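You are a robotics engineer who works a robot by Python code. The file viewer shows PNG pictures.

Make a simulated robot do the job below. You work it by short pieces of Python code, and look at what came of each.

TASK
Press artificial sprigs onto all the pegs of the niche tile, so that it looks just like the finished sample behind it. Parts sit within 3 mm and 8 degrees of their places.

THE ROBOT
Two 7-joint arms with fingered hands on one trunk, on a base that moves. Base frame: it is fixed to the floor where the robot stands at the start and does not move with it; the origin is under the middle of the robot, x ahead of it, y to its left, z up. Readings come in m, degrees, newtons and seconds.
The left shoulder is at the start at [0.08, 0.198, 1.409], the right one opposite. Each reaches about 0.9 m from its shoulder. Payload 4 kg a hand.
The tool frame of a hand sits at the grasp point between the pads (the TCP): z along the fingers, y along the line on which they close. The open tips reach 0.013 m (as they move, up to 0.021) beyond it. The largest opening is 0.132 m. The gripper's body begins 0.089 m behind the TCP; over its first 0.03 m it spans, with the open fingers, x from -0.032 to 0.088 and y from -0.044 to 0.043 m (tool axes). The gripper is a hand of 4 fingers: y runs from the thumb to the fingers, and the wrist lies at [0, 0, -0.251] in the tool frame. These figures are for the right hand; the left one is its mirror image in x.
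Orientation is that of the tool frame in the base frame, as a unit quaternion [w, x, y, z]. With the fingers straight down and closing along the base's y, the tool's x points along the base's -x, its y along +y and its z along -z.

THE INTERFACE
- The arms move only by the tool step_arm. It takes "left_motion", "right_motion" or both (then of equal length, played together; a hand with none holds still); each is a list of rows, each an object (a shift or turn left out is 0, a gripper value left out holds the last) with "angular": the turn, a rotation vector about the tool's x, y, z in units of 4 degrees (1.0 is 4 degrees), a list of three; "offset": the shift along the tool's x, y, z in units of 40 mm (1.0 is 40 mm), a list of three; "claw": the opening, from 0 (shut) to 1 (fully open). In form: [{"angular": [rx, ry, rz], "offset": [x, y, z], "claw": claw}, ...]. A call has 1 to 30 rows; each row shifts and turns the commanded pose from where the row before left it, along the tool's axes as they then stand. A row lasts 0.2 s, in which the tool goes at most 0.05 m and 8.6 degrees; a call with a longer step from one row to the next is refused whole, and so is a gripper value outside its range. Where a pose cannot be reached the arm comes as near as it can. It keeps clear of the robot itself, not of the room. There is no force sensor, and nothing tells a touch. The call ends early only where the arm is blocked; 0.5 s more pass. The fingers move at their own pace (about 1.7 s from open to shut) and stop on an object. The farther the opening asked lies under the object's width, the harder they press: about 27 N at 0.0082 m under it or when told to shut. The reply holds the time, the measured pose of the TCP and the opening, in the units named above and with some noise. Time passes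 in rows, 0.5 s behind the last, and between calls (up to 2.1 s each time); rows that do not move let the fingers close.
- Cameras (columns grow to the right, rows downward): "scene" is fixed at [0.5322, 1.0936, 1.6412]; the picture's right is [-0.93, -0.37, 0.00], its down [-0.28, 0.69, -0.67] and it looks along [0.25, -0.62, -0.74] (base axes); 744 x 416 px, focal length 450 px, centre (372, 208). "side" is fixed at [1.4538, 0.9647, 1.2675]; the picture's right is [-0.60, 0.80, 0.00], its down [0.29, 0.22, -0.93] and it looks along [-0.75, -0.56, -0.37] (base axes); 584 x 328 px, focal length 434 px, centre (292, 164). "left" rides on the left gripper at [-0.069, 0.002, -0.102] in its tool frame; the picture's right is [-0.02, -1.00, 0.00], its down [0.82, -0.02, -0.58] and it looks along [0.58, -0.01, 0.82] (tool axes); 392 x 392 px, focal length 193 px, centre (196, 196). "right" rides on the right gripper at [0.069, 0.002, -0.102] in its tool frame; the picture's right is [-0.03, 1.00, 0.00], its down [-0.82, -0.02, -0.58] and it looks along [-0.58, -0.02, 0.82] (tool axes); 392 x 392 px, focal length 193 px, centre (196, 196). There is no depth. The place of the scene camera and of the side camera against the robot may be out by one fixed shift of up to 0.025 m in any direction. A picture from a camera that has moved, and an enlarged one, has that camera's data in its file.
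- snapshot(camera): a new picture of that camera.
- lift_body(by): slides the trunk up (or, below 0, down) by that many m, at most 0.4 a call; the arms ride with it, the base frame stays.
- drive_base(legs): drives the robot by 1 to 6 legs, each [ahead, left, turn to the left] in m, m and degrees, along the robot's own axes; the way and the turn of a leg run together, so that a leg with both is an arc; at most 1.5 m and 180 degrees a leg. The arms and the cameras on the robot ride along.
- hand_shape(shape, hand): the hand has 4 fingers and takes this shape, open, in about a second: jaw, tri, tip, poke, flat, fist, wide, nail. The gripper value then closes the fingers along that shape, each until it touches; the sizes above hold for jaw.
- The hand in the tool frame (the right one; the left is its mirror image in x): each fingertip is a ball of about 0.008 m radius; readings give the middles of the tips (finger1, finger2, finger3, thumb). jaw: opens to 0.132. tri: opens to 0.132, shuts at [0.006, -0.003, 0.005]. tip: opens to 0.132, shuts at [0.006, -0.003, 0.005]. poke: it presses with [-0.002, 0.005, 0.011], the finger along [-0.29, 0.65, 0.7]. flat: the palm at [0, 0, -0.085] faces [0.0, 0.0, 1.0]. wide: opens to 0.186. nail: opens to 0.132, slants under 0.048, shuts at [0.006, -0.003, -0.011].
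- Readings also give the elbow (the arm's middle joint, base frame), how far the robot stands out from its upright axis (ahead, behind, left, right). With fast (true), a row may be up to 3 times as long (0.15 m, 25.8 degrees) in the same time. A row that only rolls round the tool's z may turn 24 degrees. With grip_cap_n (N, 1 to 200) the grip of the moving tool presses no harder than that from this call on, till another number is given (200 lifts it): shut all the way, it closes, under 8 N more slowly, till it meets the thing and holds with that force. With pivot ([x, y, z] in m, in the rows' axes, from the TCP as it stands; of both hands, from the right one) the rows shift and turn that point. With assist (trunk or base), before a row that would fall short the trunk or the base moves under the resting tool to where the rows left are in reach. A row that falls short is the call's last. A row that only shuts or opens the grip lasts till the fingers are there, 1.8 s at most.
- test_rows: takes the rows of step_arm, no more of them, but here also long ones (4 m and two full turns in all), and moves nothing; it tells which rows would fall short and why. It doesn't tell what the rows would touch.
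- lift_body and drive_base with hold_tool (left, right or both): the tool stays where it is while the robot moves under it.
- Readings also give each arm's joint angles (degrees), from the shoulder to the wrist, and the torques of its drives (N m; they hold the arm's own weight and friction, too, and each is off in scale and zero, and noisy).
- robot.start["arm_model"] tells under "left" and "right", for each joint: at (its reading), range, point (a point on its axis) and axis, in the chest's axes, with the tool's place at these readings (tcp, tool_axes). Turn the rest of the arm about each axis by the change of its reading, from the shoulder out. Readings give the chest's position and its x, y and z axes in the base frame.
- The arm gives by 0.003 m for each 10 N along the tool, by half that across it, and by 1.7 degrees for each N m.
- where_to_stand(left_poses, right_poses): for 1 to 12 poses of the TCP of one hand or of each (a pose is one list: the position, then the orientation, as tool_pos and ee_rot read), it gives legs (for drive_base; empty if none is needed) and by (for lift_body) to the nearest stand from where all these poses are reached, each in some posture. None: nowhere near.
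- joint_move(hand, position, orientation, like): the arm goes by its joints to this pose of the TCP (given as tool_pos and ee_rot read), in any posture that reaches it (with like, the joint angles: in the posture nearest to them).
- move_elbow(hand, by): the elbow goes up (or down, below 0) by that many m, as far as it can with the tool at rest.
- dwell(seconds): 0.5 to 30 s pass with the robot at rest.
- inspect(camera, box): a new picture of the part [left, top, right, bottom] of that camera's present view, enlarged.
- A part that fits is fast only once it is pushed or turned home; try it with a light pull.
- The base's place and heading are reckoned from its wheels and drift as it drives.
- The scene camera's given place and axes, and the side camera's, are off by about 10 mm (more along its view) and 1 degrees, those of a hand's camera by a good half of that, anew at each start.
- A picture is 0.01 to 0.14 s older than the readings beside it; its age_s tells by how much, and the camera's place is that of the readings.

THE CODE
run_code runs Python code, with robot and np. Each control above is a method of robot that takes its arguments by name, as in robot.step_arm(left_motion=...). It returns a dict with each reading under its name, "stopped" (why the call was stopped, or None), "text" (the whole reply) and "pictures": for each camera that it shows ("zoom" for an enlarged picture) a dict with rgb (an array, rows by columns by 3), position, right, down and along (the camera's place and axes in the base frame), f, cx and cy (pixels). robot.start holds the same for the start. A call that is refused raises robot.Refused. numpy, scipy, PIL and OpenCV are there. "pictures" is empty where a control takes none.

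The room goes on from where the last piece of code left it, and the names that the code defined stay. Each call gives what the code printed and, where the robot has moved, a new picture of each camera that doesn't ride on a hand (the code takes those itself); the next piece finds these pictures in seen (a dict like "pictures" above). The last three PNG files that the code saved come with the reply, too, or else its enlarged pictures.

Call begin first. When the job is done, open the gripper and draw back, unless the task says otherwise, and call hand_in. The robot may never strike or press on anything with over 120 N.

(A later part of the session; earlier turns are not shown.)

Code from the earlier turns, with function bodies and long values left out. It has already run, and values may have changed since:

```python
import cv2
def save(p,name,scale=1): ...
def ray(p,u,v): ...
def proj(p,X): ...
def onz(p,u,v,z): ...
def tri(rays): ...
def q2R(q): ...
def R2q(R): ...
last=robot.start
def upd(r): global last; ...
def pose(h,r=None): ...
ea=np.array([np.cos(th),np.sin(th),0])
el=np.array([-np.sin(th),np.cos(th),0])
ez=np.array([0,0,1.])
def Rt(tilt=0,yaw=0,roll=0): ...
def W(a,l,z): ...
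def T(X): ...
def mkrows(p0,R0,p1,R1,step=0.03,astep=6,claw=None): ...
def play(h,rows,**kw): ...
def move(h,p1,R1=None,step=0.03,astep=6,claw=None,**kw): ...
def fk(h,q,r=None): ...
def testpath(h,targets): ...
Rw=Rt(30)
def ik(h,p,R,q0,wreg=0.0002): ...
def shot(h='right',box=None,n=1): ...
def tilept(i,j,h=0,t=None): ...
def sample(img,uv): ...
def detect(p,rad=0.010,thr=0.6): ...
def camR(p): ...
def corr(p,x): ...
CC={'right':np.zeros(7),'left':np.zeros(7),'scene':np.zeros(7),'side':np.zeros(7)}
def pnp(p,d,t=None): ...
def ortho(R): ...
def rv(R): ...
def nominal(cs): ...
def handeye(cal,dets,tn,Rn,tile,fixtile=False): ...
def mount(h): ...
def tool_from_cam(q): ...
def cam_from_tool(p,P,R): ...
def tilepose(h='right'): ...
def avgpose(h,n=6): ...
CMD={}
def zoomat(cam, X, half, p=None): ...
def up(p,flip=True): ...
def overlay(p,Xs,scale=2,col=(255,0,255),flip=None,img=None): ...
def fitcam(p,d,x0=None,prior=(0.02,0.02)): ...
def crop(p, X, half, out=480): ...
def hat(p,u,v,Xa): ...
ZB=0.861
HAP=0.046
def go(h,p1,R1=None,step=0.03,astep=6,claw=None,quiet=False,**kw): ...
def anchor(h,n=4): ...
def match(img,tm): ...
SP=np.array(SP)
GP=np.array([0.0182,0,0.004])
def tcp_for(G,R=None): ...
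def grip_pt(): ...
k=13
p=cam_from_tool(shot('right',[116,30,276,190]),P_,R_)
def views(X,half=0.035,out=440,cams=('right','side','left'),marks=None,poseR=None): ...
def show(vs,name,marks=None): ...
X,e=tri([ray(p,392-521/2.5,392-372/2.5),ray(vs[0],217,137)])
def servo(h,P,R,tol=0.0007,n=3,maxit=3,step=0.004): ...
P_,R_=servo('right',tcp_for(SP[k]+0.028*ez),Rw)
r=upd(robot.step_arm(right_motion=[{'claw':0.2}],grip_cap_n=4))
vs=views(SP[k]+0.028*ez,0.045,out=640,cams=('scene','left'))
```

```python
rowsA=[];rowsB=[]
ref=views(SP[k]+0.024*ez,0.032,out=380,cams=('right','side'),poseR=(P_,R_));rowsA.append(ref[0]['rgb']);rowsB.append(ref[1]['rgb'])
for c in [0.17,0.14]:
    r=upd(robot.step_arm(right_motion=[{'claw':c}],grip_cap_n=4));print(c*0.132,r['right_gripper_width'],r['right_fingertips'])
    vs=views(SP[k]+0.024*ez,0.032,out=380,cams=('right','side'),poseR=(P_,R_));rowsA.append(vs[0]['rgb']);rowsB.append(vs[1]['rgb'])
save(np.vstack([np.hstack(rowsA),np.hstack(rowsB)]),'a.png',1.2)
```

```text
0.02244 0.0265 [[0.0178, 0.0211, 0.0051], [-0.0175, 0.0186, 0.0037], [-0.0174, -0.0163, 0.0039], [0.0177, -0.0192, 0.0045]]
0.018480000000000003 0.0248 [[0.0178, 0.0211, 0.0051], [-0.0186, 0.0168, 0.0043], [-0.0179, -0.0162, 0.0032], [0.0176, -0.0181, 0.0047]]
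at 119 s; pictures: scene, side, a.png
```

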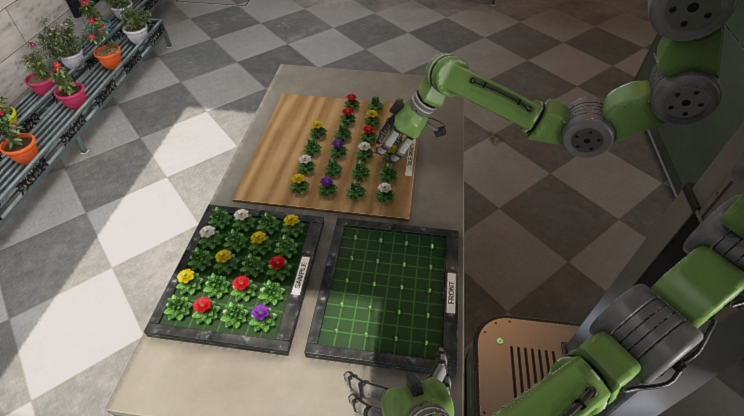

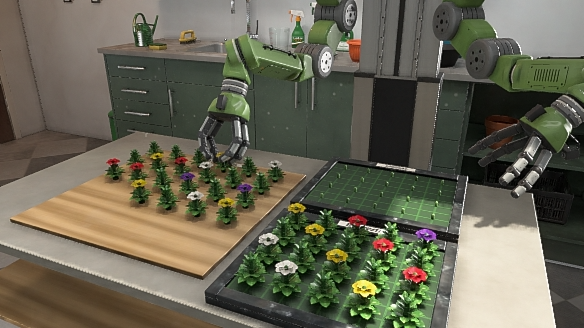

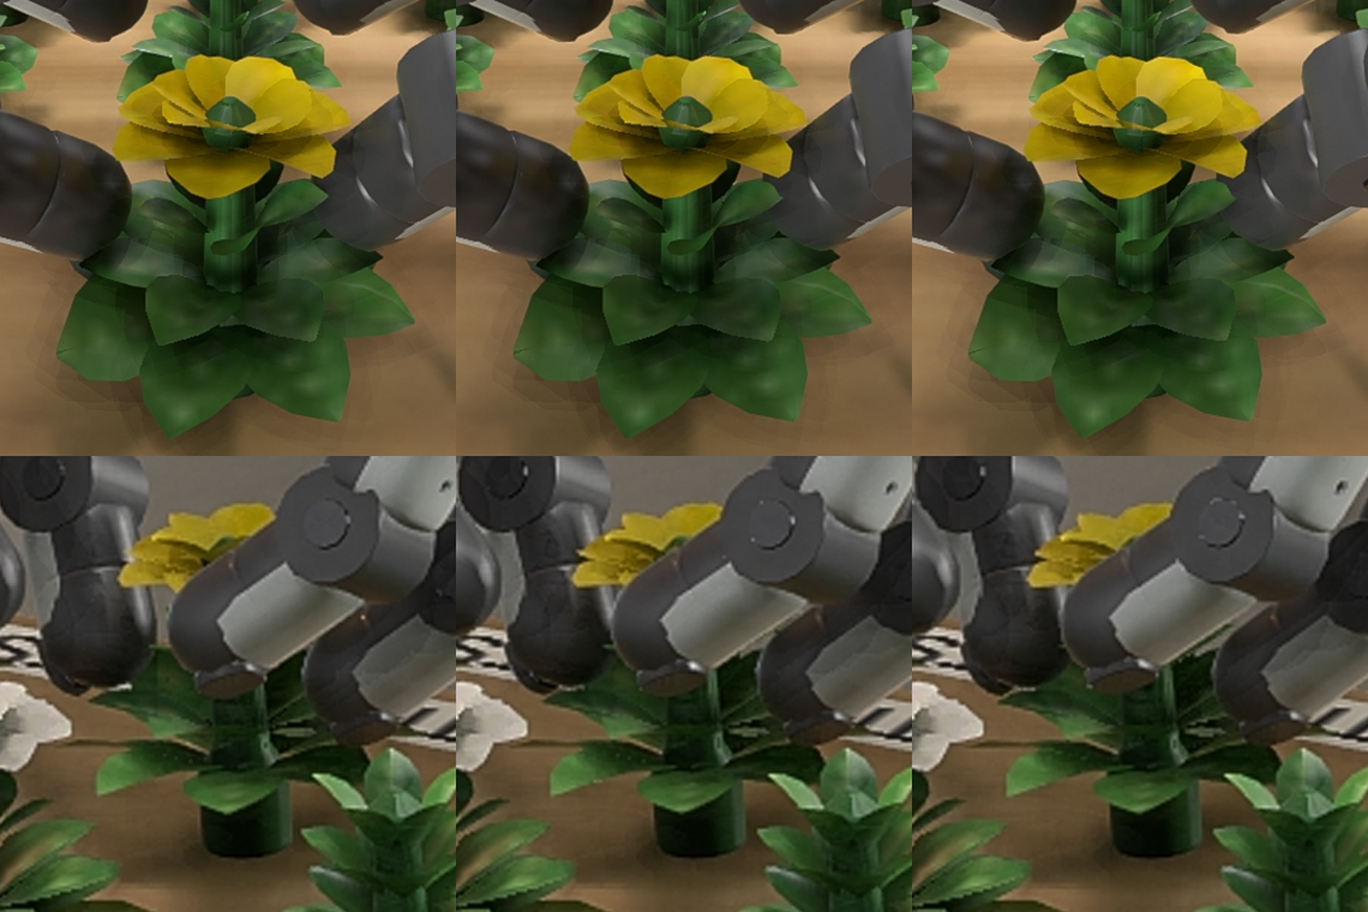

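```python
rowsA=[];rowsB=[]
for c in [0.10,0.05,0.0]:
    r=upd(robot.step_arm(right_motion=[{'claw':c}],grip_cap_n=4));print(c*0.132,r['right_gripper_width'],r['right_fingertips'],r['time'])
    vs=views(SP[k]+0.024*ez,0.032,out=380,cams=('right','side'),poseR=(P_,R_));rowsA.append(vs[0]['rgb']);rowsB.append(vs[1]['rgb'])
save(np.vstack([np.hstack(rowsA),np.hstack(rowsB)]),'a.png',1.2)
```

```text
0.013200000000000002 0.0253 [[0.0178, 0.0211, 0.0051], [-0.0188, 0.0161, 0.0038], [-0.0179, -0.0162, 0.0032], [0.0176, -0.0192, 0.004]] 119.3
0.006600000000000001 0.0253 [[0.0178, 0.0211, 0.0051], [-0.0188, 0.0161, 0.0038], [-0.0179, -0.0162, 0.0032], [0.0176, -0.0192, 0.004]] 119.7
0.0 0.0253 [[0.0178, 0.0211, 0.0051], [-0.0188, 0.0161, 0.0038], [-0.0179, -0.0162, 0.0032], [0.0176, -0.0192, 0.004]] 120.1
at 120 s; pictures: scene, side, a.png
```

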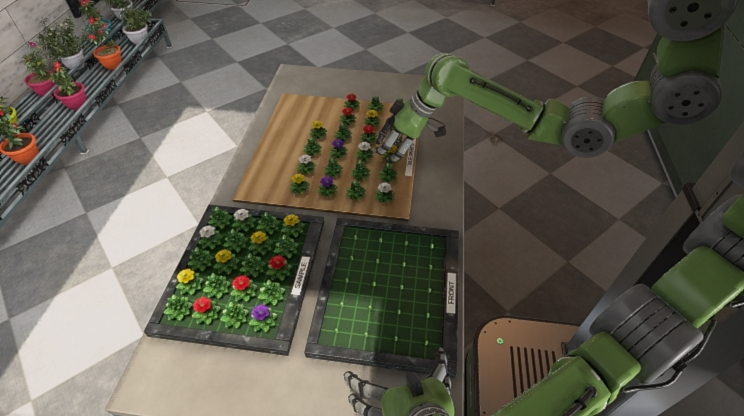

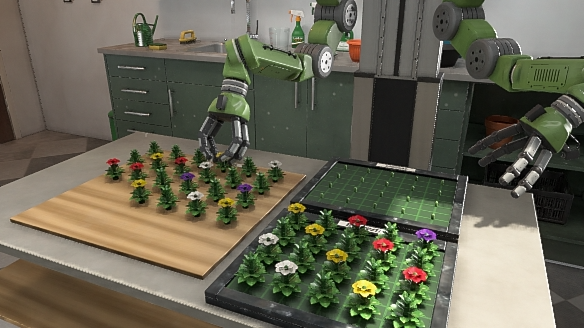

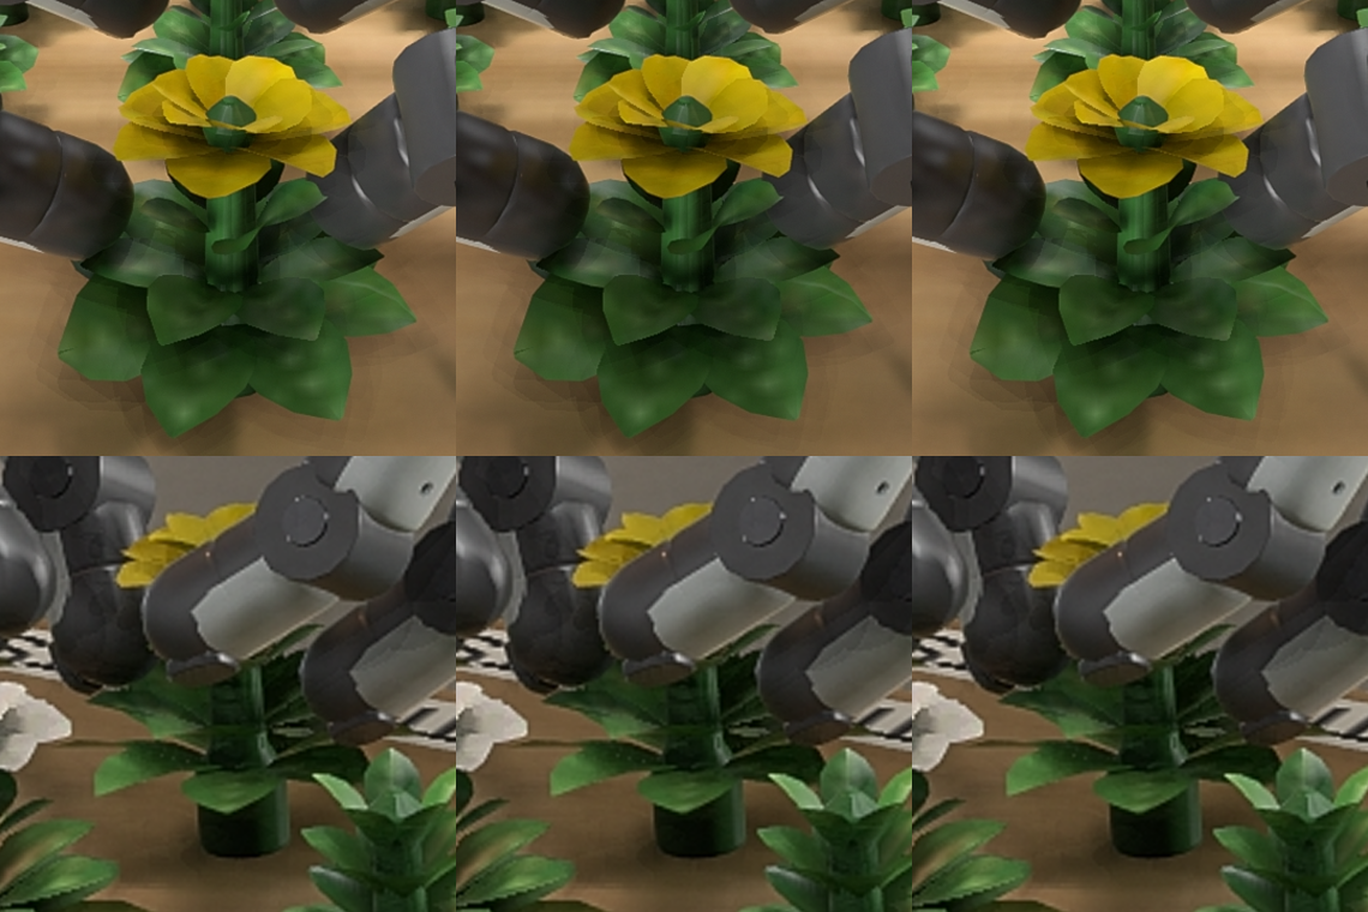

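```python
CMD['right']=(P_,R_)
go('right',tcp_for(SP[k]+0.043*ez),Rw,step=0.004)
print(last['right_gripper_width'],last['right_fingertips'])
vs=views(SP[k]+0.039*ez,0.035,out=500,cams=('right','side','left'));show(vs,'a.png')
```

```text
0.0195 [[0.0177, 0.0169, 0.0052], [-0.0175, 0.0162, 0.0054], [-0.0181, -0.0163, 0.0048], [0.0183, -0.0162, 0.0051]]
at 121 s; pictures: scene, side, a.png
```

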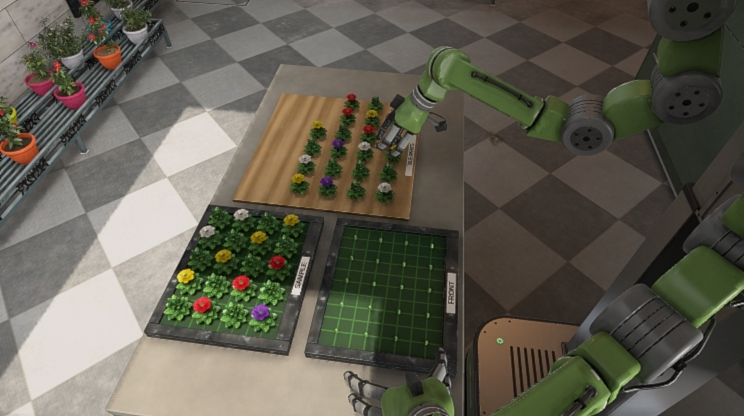

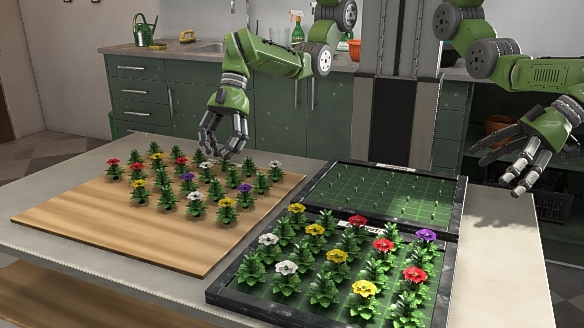

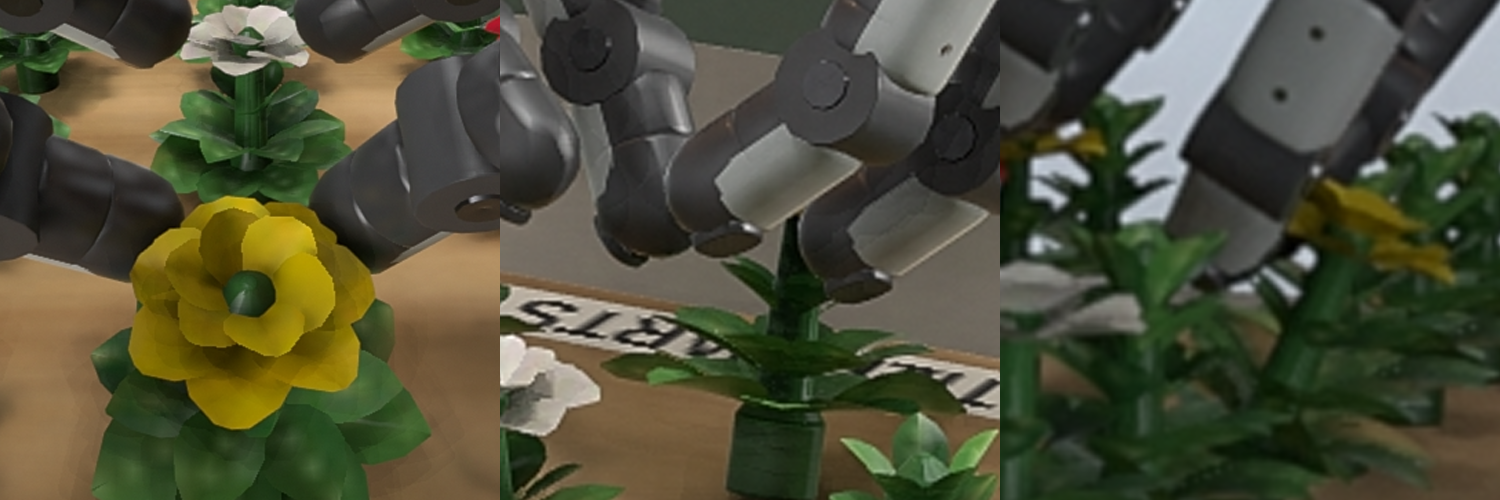

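```python
vs=views(SP[k]+0.025*ez-0.008*ea,0.04,out=520,cams=('right','side','left','scene'))
save(np.vstack([np.hstack([overlay(v,[SP[k]],1) for v in vs[:2]]),np.hstack([overlay(v,[SP[k]],1) for v in vs[2:]])]),'a.png')
print(last['text'])
```

```text
time: 121.4
left_tool_pos: [0.5779, 0.8237, 0.9356]
left_ee_rot: [0.174, 0.825, -0.418, 0.34]
left_gripper_width: 0.1318
left_shape: jaw
left_fingertips: [[-0.018, 0.0743, 0.005], [0.0181, 0.0746, 0.0044], [0.0178, -0.0735, 0.0057], [-0.0183, -0.074, 0.0049]]
left_joint angles: [39.2, -14.3, 65.9, 47.0, 97.7, -137.9, -133.2]
left_joint torques: [-0.67, 10.54, 12.35, 6.16, 0.72, 0.42, 0.0]
left_elbow: [0.2877, 0.7224, 1.1062]
right_tool_pos: [0.7911, 0.2784, 0.9159]
right_ee_rot: [0.257, -0.118, 0.959, 0.032]
right_gripper_width: 0.0195
right_shape: tip
right_fingertips: [[0.0177, 0.0169, 0.0052], [-0.0175, 0.0162, 0.0054], [-0.0181, -0.0163, 0.0048], [0.0183, -0.0162, 0.0051]]
right_joint angles: [13.7, -23.2, 56.7, 75.3, 36.0, -95.4, -74.7]
right_joint torques: [0.12, 7.92, 12.24, 6.14, 0.08, 0.46, -0.11]
right_elbow: [0.3688, 0.2489, 1.0683]
right joints allow a turn about the tool's z of: [250.0, -100.0]
trunk travel left (down, up): [-0.757, 0.083]
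robot x, y, heading: [0.1875, 0.4221, 13.4]
stands out: [0.586, 0.275, 0.518, 0.34]
chest position: [0.1886, 0.4223, 1.3449]
chest axes: [[0.9719, 0.2353, -0.0017], [-0.2353, 0.9719, -0.0004], [0.0016, 0.0007, 1.0]]
at 121 s; pictures: a.png
```

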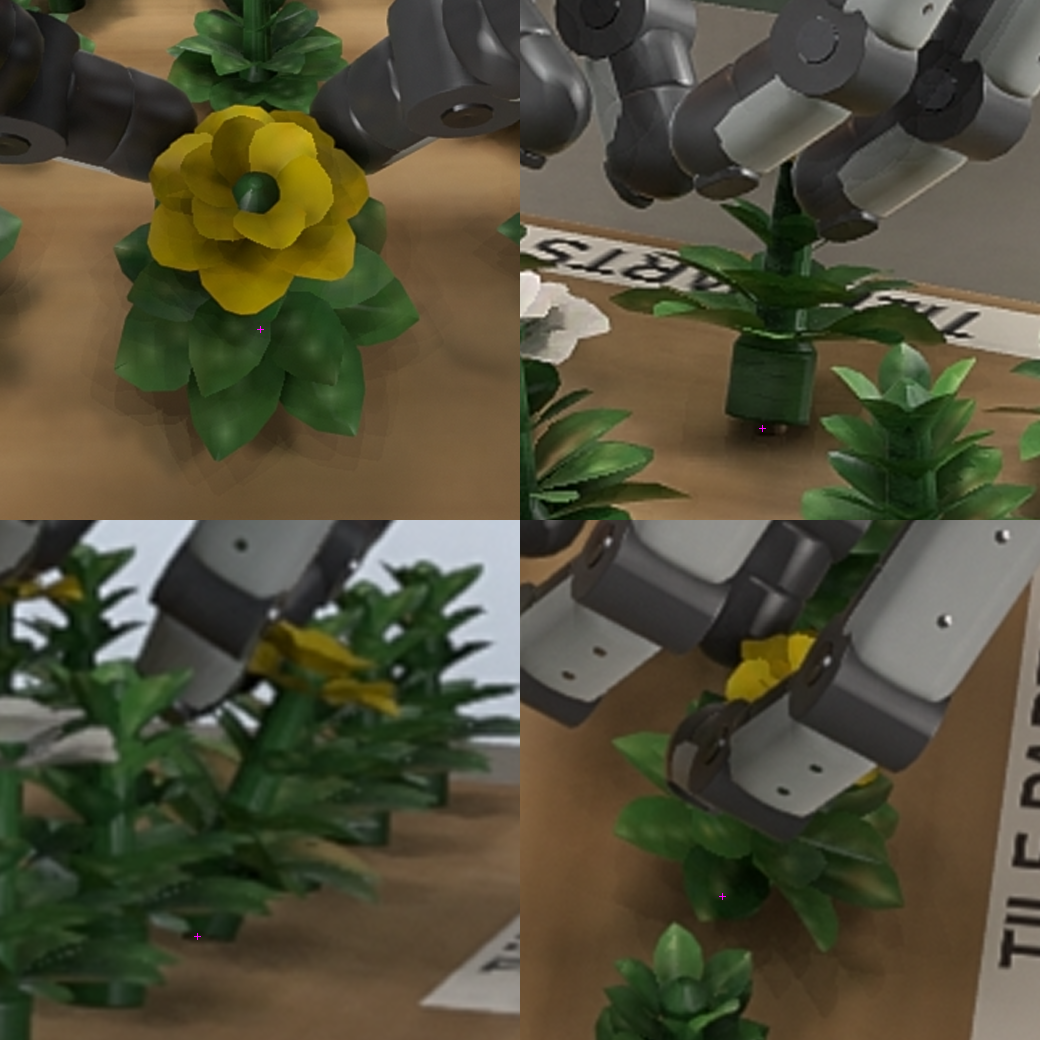

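```python
ims=[]
G0=grip_pt()
for da,dz in [(0.003,0),(0.007,-0.0005)]:
    go('right',tcp_for(G0+da*ea+dz*ez),Rw,step=0.001)
    print(last['right_gripper_width'],last['right_fingertips'])
    vs=views(SP[k]+0.025*ez-0.008*ea,0.04,out=420,cams=('right','side','left'));ims.append(np.hstack([overlay(v,[SP[k]],1) for v in vs]))
save(np.vstack(ims),'a.png')
```

```text
0.0038 [[0.0182, 0.0074, 0.0042], [-0.0177, 0.0061, 0.0054], [-0.0188, -0.007, 0.005], [0.0184, -0.01, 0.0041]]
0.0002 [[0.0185, 0.0045, 0.0043], [-0.0177, 0.005, 0.0064], [-0.0178, -0.0068, 0.0061], [0.0177, -0.0081, 0.0058]]
at 124 s; pictures: scene, side, a.png
```

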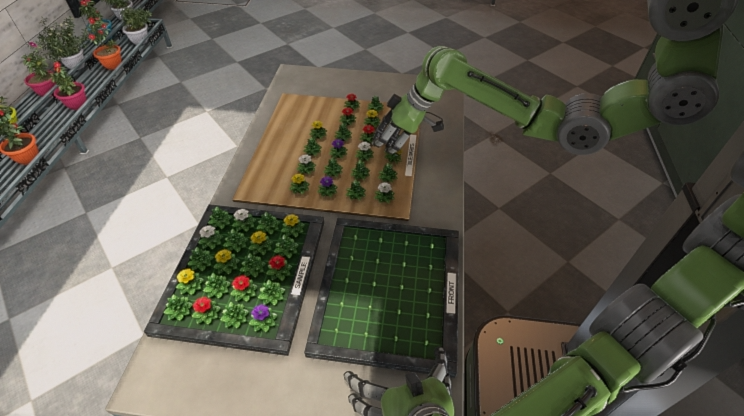

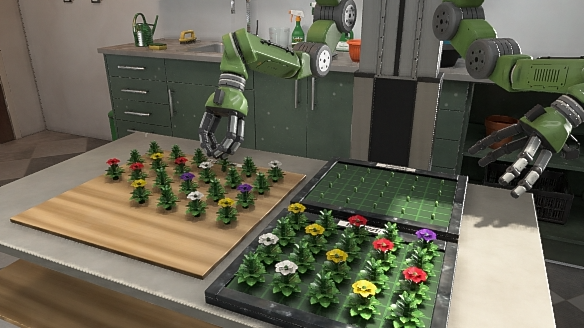

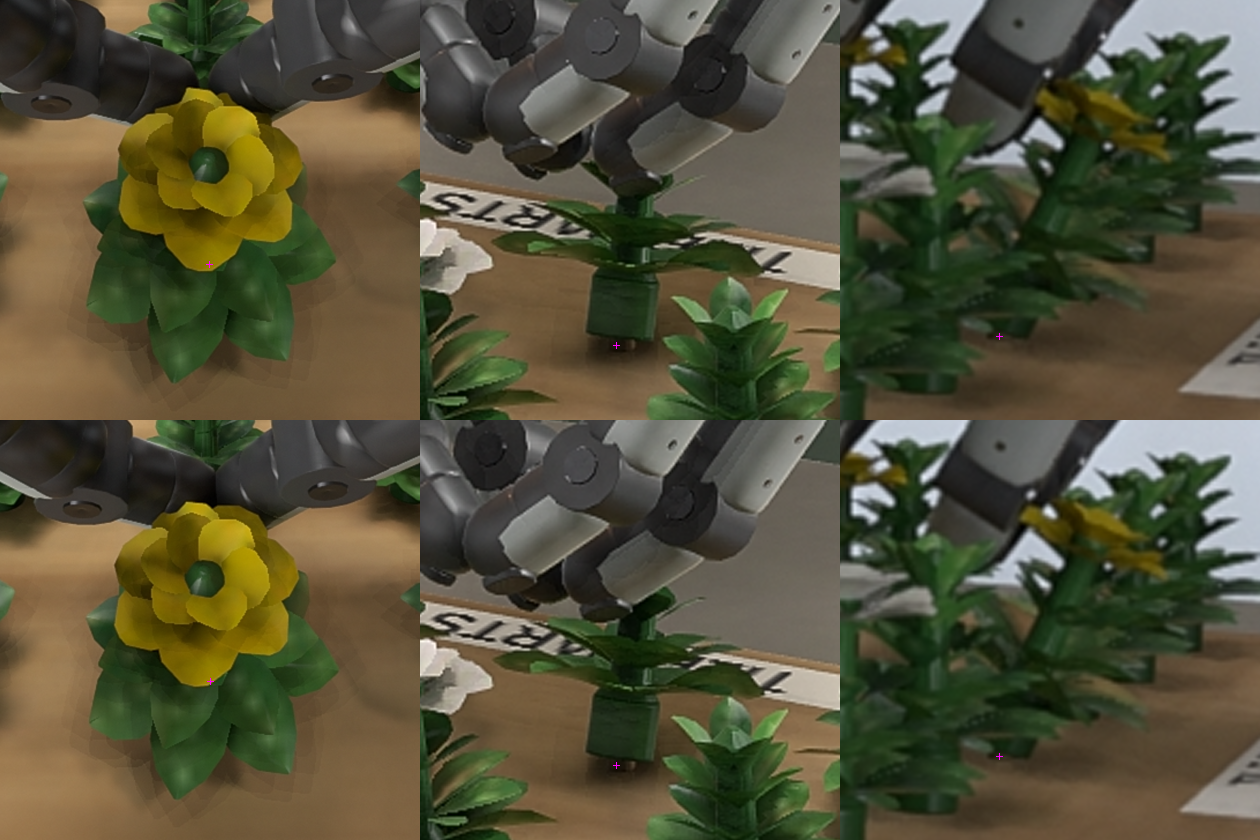

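```python
G0=grip_pt()
go('right',tcp_for(G0+0.004*ea+0.012*ez),Rw,step=0.003)
go('right',tcp_for(G0+0.004*ea+0.06*ez),Rw,step=0.012)
vs=views(SP[k]+0.022*ez-0.008*ea,0.035,out=500,cams=('side','left','scene'));show(vs,'a.png',[SP[k]])
vs=views(SP[k]+0.004*ez,0.012,out=400,cams=('side','left'));show(vs,'b.png')
```

```text
at 126 s; pictures: scene, side, a.png, b.png
```

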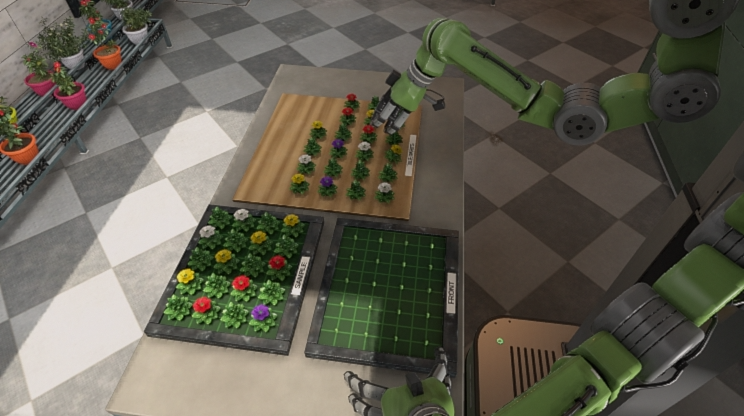

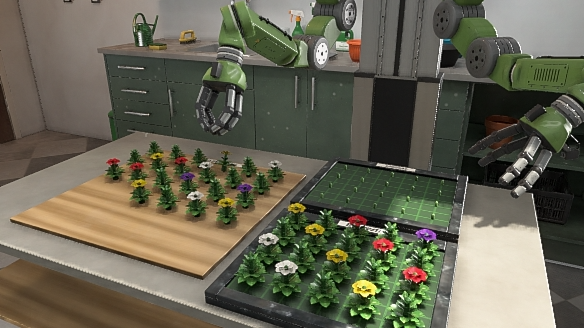

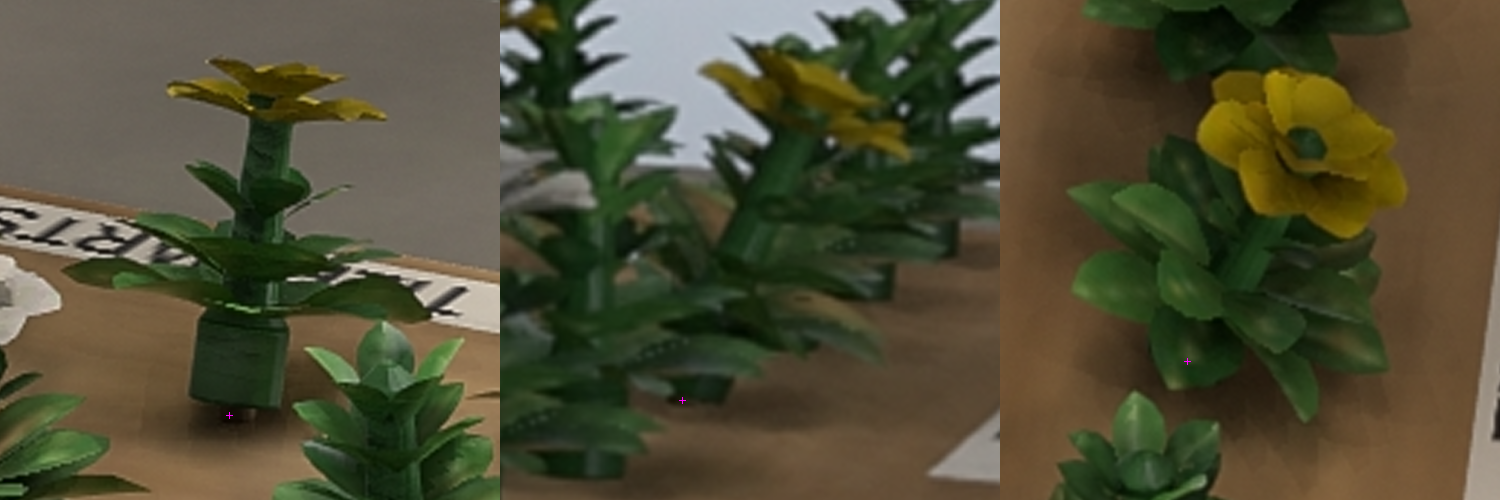

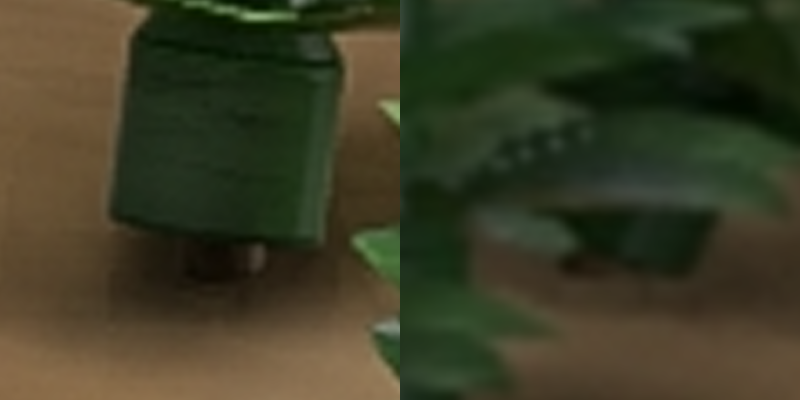

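```python
vs=views(SP[k]+0.022*ez-0.008*ea,0.035,out=500,cams=('side','left','scene'))
F,e=tri([ray(vs[0],270,92),ray(vs[1],300,100),ray(vs[2],303,147)]);print(T(F-SP[k])*1000,np.array(e)*1000)
GF=np.array([-0.018,0,0.005])
Rn_=Rt(20)
pth=[SP[k]+W(-0.050,0,0.09),SP[k]+W(-0.050,0,0.036)]
print(testpath('right',[(x-Rn_@GF,Rn_) for x in pth]))
```

```text
[-14.107    1.424   43.4222] [0.4393 0.4172 0.6586]
every row is in reach
right fingertips at the last pose, as now bent (base frame): [[0.694, 0.259, 0.885], [0.728, 0.268, 0.896], [0.73, 0.256, 0.896], [0.698, 0.247, 0.884]]
at 126 s; pictures: scene, side, 443_zoom.png, 445_zoom.png, 447_zoom.png
```

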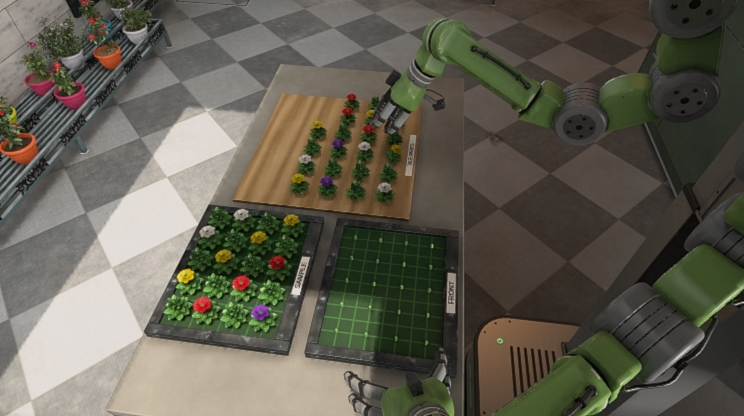

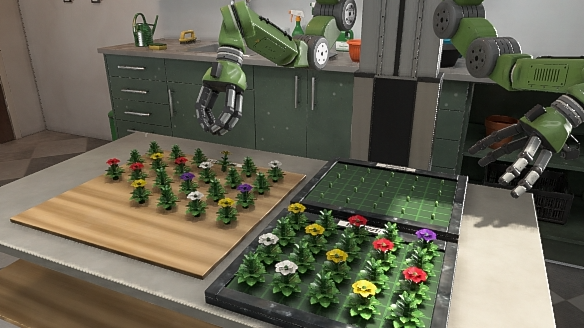

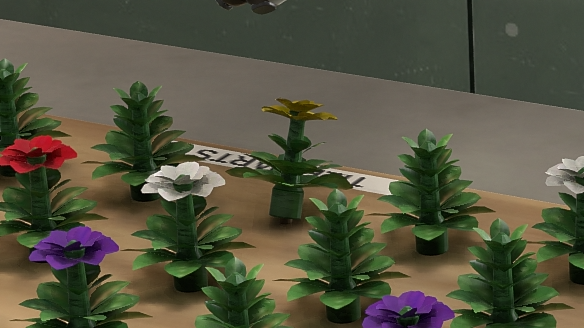

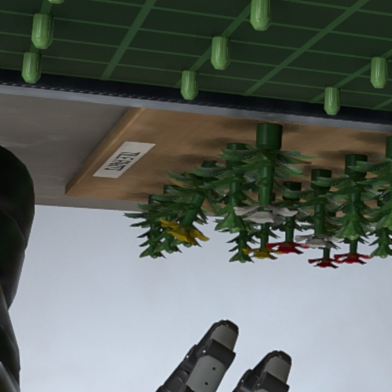

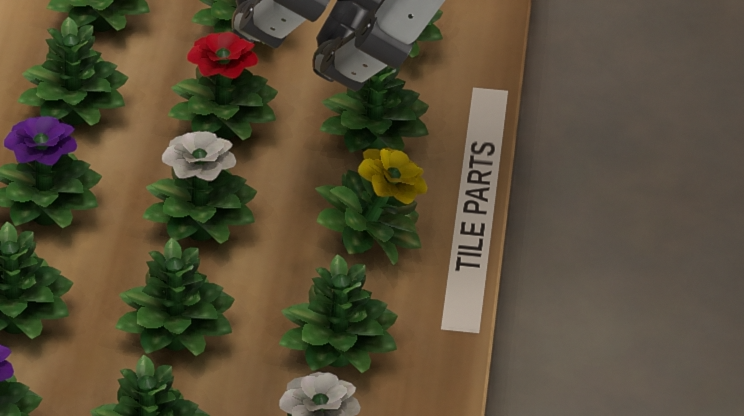

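```python
def far_at(X,R): return X-R@GF
go('right',far_at(SP[k]+W(-0.030,0.001,0.10),Rn_),Rn_,step=0.02)
go('right',far_at(SP[k]+W(-0.048,0.001,0.085),Rn_),Rn_,step=0.01)
go('right',far_at(SP[k]+W(-0.048,0.001,0.039),Rn_),Rn_,step=0.008)
servo('right',far_at(SP[k]+W(-0.043,0.001,0.039),Rn_),Rn_,tol=0.001,n=2,maxit=2)
ims=[]
vs=views(SP[k]+0.025*ez-0.015*ea,0.04,out=420,cams=('side','left','scene'));ims.append(np.hstack([overlay(v,[SP[k]],1) for v in vs]))
go('right',far_at(SP[k]+W(-0.028,0.001,0.042),Rn_),Rn_,step=0.0015)
vs=views(SP[k]+0.025*ez-0.015*ea,0.04,out=420,cams=('side','left','scene'));ims.append(np.hstack([overlay(v,[SP[k]],1) for v in vs]))
save(np.vstack(ims),'a.png')
```

```text
at 135 s; pictures: scene, side, a.png
```

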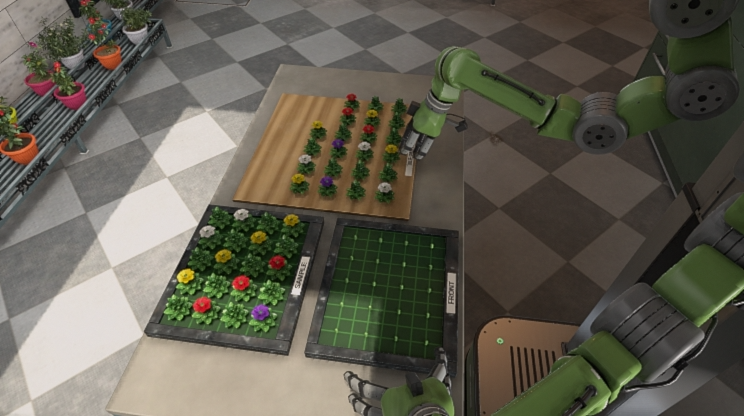

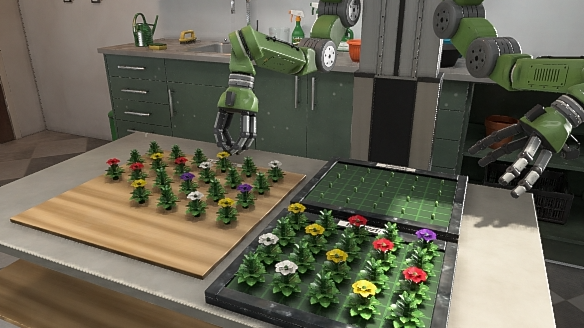

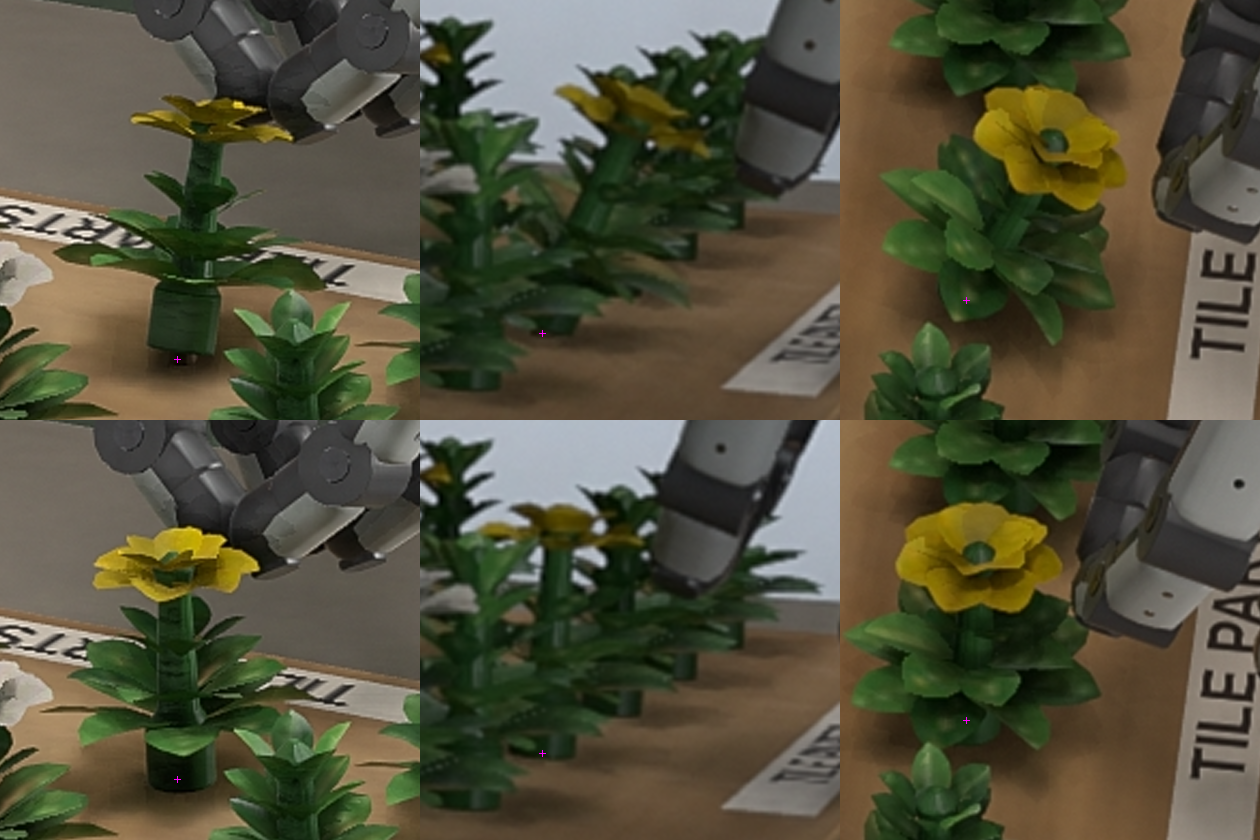

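```python
go('right',far_at(SP[k]+W(-0.038,0.001,0.05),Rn_),Rn_,step=0.005)
go('right',far_at(SP[k]+W(-0.02,0.001,0.11),Rn_),Rn_,step=0.015)
go('right',W(0.80,0.30,0.99),Rw)
def toolview(h='right',xpl=0.027,res=0.00035,yr=0.075,z0=-0.075,z1=0.02):
    p=shot(h,[40,100,352,300]) if False else shot(h)
    q=cam_from_tool(p,np.zeros(3),np.eye(3))
    Y,Zz=np.meshgrid(np.arange(yr,-yr,-res),np.arange(z0,z1,res))
    X=np.stack([0*Y+xpl,Y,Zz],-1);im=sample(p['rgb'],proj(q,X))
    im=np.clip(im*1.8,0,255).astype(np.uint8)
    for y in np.arange(-0.07,0.071,0.01):
        for z in np.arange(-0.07,0.021,0.01):
            cv2.circle(im,(int((yr-y)/res),int((z-z0)/res)),1,(255,0,255) if abs(y)>1e-6 and abs(z)>1e-6 else (0,255,255),-1)
    return im
rows=[]
for sh in ['jaw','tip','nail']:
    upd(robot.hand_shape(shape=sh,hand='right'));ims=[]
    for c in [0.30,0.19,0.08]:
        r=upd(robot.step_arm(right_motion=[{'claw':c}],grip_cap_n=30));print(sh,c,r['right_gripper_width'],r['right_fingertips'][0],r['right_fingertips'][3])
        ims.append(toolview())
    rows.append(np.hstack(ims))
save(np.vstack(rows),'a.png')
upd(robot.hand_shape(shape='tip',hand='right'));pass
```

```text
jaw 0.3 0.0397 [0.0181, 0.0276, 0.005] [0.0182, -0.0273, 0.0044]
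jaw 0.19 0.0247 [0.018, 0.0202, 0.0054] [0.0176, -0.0198, 0.0054]
jaw 0.08 0.0111 [0.0178, 0.0107, 0.0038] [0.0185, -0.0119, 0.0034]
tip 0.3 0.0391 [0.0183, 0.0268, 0.0046] [0.0186, -0.0272, 0.0054]
tip 0.19 0.0245 [0.0178, 0.0207, 0.0054] [0.0177, -0.0199, 0.0049]
tip 0.08 0.0088 [0.0185, 0.0088, 0.0027] [0.0174, -0.0094, 0.0038]
nail 0.3 0.0363 [0.0177, 0.0278, -0.0121] [0.0185, -0.0279, -0.0108]
nail 0.19 0.0245 [0.0178, 0.0209, -0.0109] [0.0178, -0.0214, -0.0103]
nail 0.08 0.0093 [0.0183, 0.0138, -0.0095] [0.0181, -0.0128, -0.011]
at 158 s; pictures: scene, side, a.png
```

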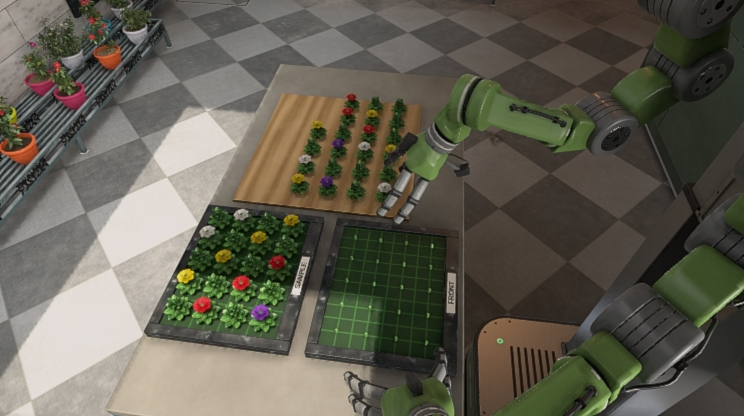

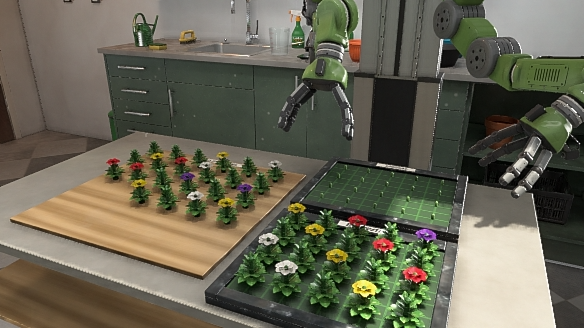

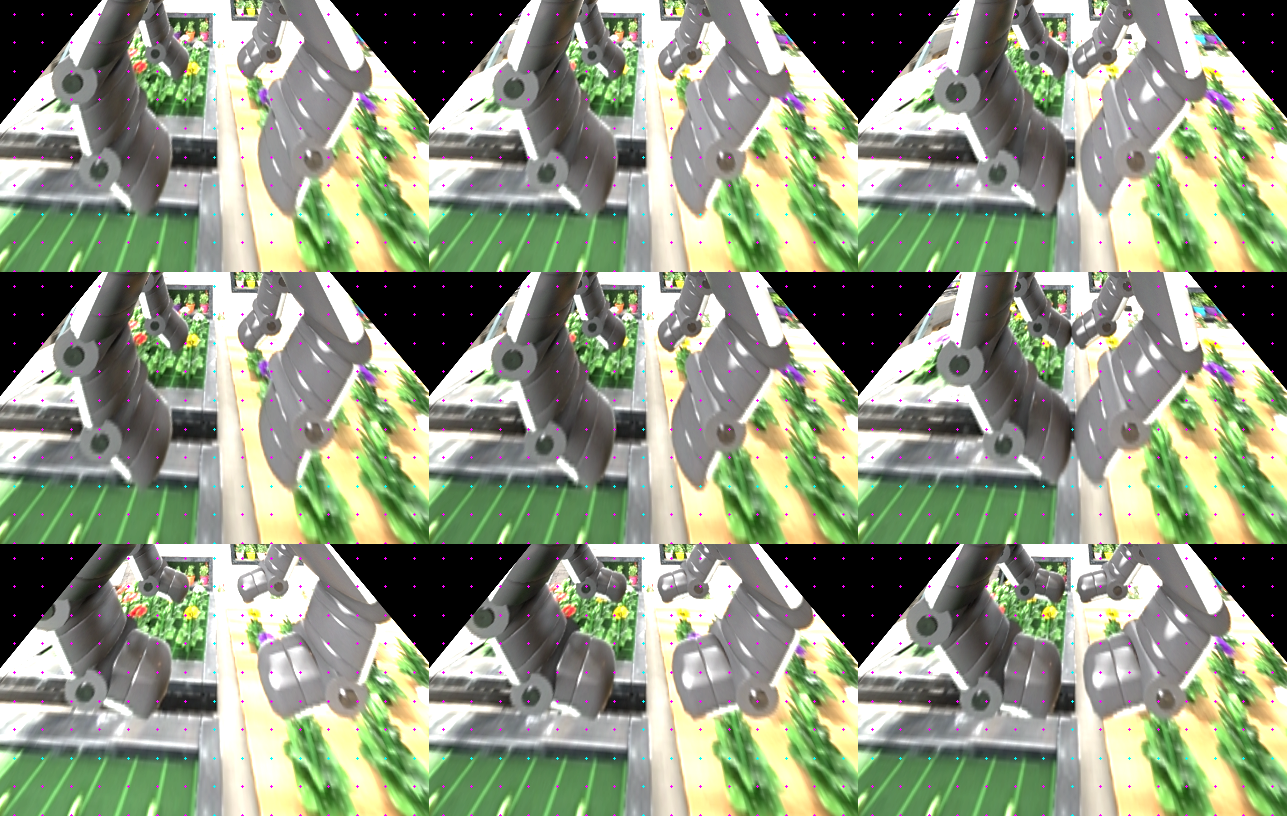

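```python
anchor('right',3)
tm_,Rm_=mount('right')
def topview(X,h,p,half=0.03,out=500):
    g=(np.arange(out)+.5-out/2)*2*half/out
    L,A=np.meshgrid(-g,-g);Xs=X+A[...,None]*ea+L[...,None]*el+h*ez
    return sample(p['rgb'],proj(p,Xs))
ims=[];TV={}
for kk in [20,21]:
    R=Rt(0);cam=SP[kk]+0.185*ez
    go('right',cam-R@tm_,R)
    P_,R_=avgpose('right',3)
    z=zoomat('right',SP[kk]+0.02*ez,45);z['f']/=(1+CC['right'][6]);z=cam_from_tool(z,P_,R_);TV[kk]=z
    ims.append(topview(SP[kk],0.035,z,out=600));print(T(z['position']-SP[kk]))
save(np.hstack(ims),'a.png')
go('right',W(0.82,0.30,1.0),Rw)
ims=[]
for kk in [20,21]:
    vs=views(SP[kk]+0.024*ez,0.029,out=480,cams=('side','left'));ims.append(np.hstack([v['rgb'] for v in vs]))
save(np.clip(np.vstack(ims)*1.5,0,255).astype(np.uint8),'b.png')
```

```text
[-0.0012 -0.0014  0.184 ]
[-0.0004 -0.0024  0.1857]
at 168 s; pictures: scene, side, a.png, b.png
```

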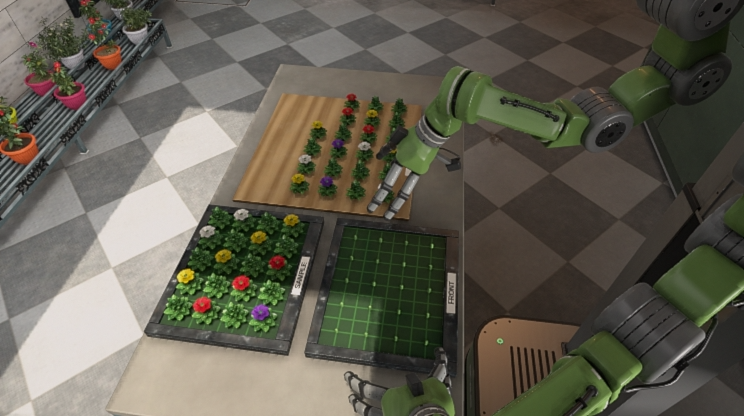

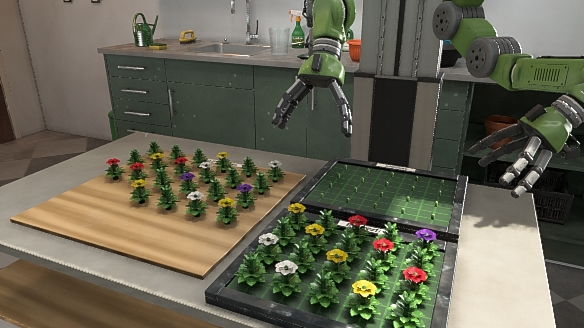

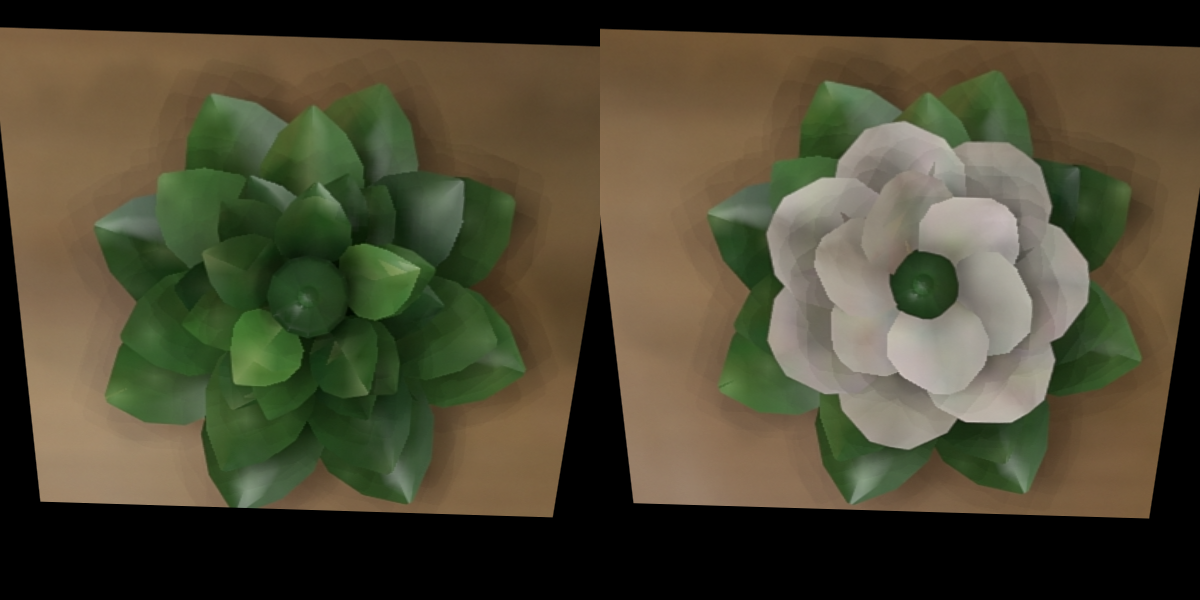

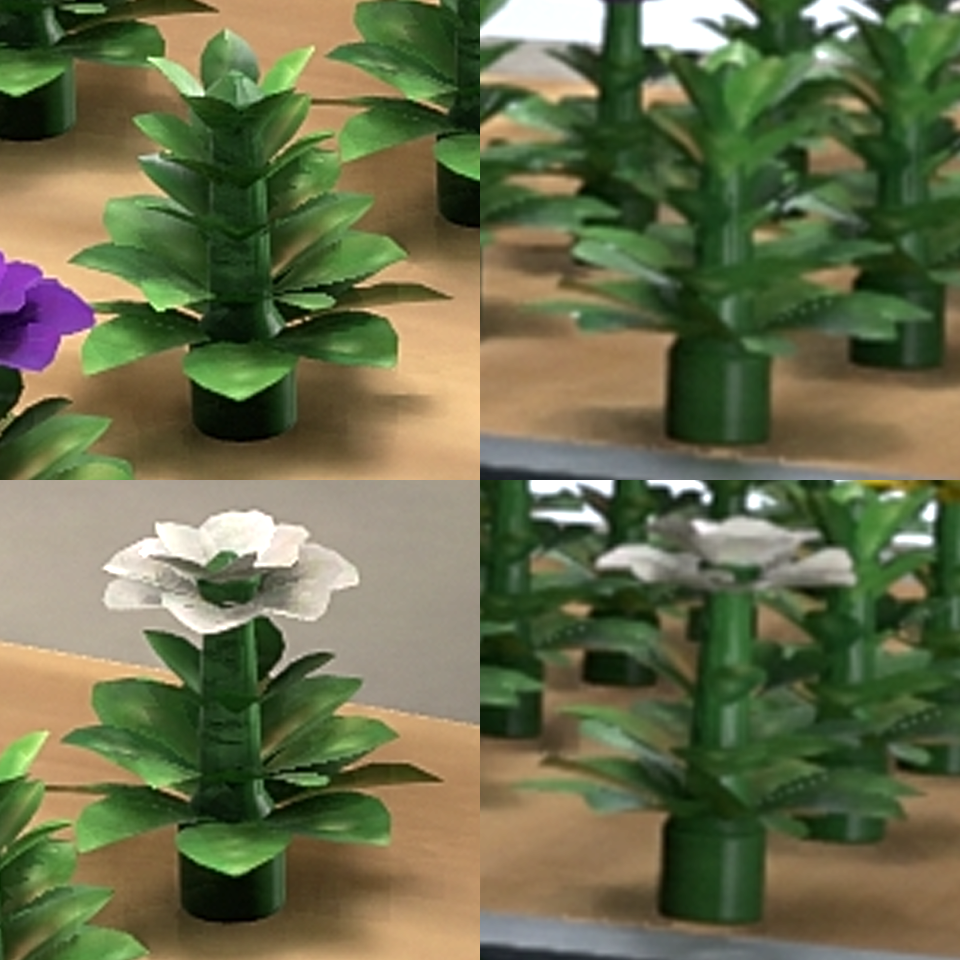

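```python
for kk,uv in [(20,(305,299)),(21,(322,286))]:
    g=lambda u:-(u-300)*0.07/600
    X=SP[kk]+g(uv[1])*ea+g(uv[0])*el+0.035*ez
    o=TV[kk]['position'];X=o+(X-o)*(ZB+HAP-o[2])/(X[2]-o[2]);X[2]=ZB
    print(kk,T(X-SP[kk])*1000);SP[kk]=X
def claw(c,cap=None,wait=0):
    kw={} if cap is None else {'grip_cap_n':cap}
    r=upd(robot.step_arm(right_motion=[{'claw':float(c)}],**kw))
    if wait: r=upd(robot.dwell(seconds=wait))
    return r
def tipsy(): t=np.array(last['right_fingertips'])*1000; return np.round(t[:,1],1),np.round(t[:,2],1),round(last['right_gripper_width']*1000,1)
k=21;R0=Rt(0)
go('right',tcp_for(SP[k]+0.09*ez,R0),R0,claw=0.32)
ims=[]
for h in [0.044,0.036,0.030]:
    go('right',tcp_for(SP[k]+h*ez,R0),R0,step=0.008)
    P_,R_=servo('right',tcp_for(SP[k]+h*ez,R0),R0,n=2,maxit=2)
    claw(0,1.0,1.5)
    print(h,T(P_+R_@GP-SP[k])*1000,tipsy())
    vs=views(SP[k]+0.028*ez,0.034,out=400,cams=('right','side','left'),poseR=(P_,R_));ims.append(np.hstack([v['rgb'] for v in vs]))
    claw(0.32,None,0.5)
save(np.vstack(ims),'a.png')
```

```text
20 [ 0.0163 -0.644   0.    ]
21 [ 1.4826 -2.5575  0.    ]
0.044 [ 0.1614  0.5418 43.8021] (array([ 20.8,   7. ,  -7.9, -20.9]), array([4.9, 5.5, 4.6, 5.6]), 16.3)
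0.036 [-1.2802  0.2432 35.3788] (array([ 15.6,   6.2,  -5.3, -14.7]), array([5.1, 6.1, 5.6, 5.1]), 6.4)
0.03 [ 0.2445 -0.5437 30.0369] (array([ 23.4,   7.3,  -5.9, -21.1]), array([5.6, 5.1, 5.8, 4.9]), 17.2)
at 194 s; pictures: scene, side, a.png
```

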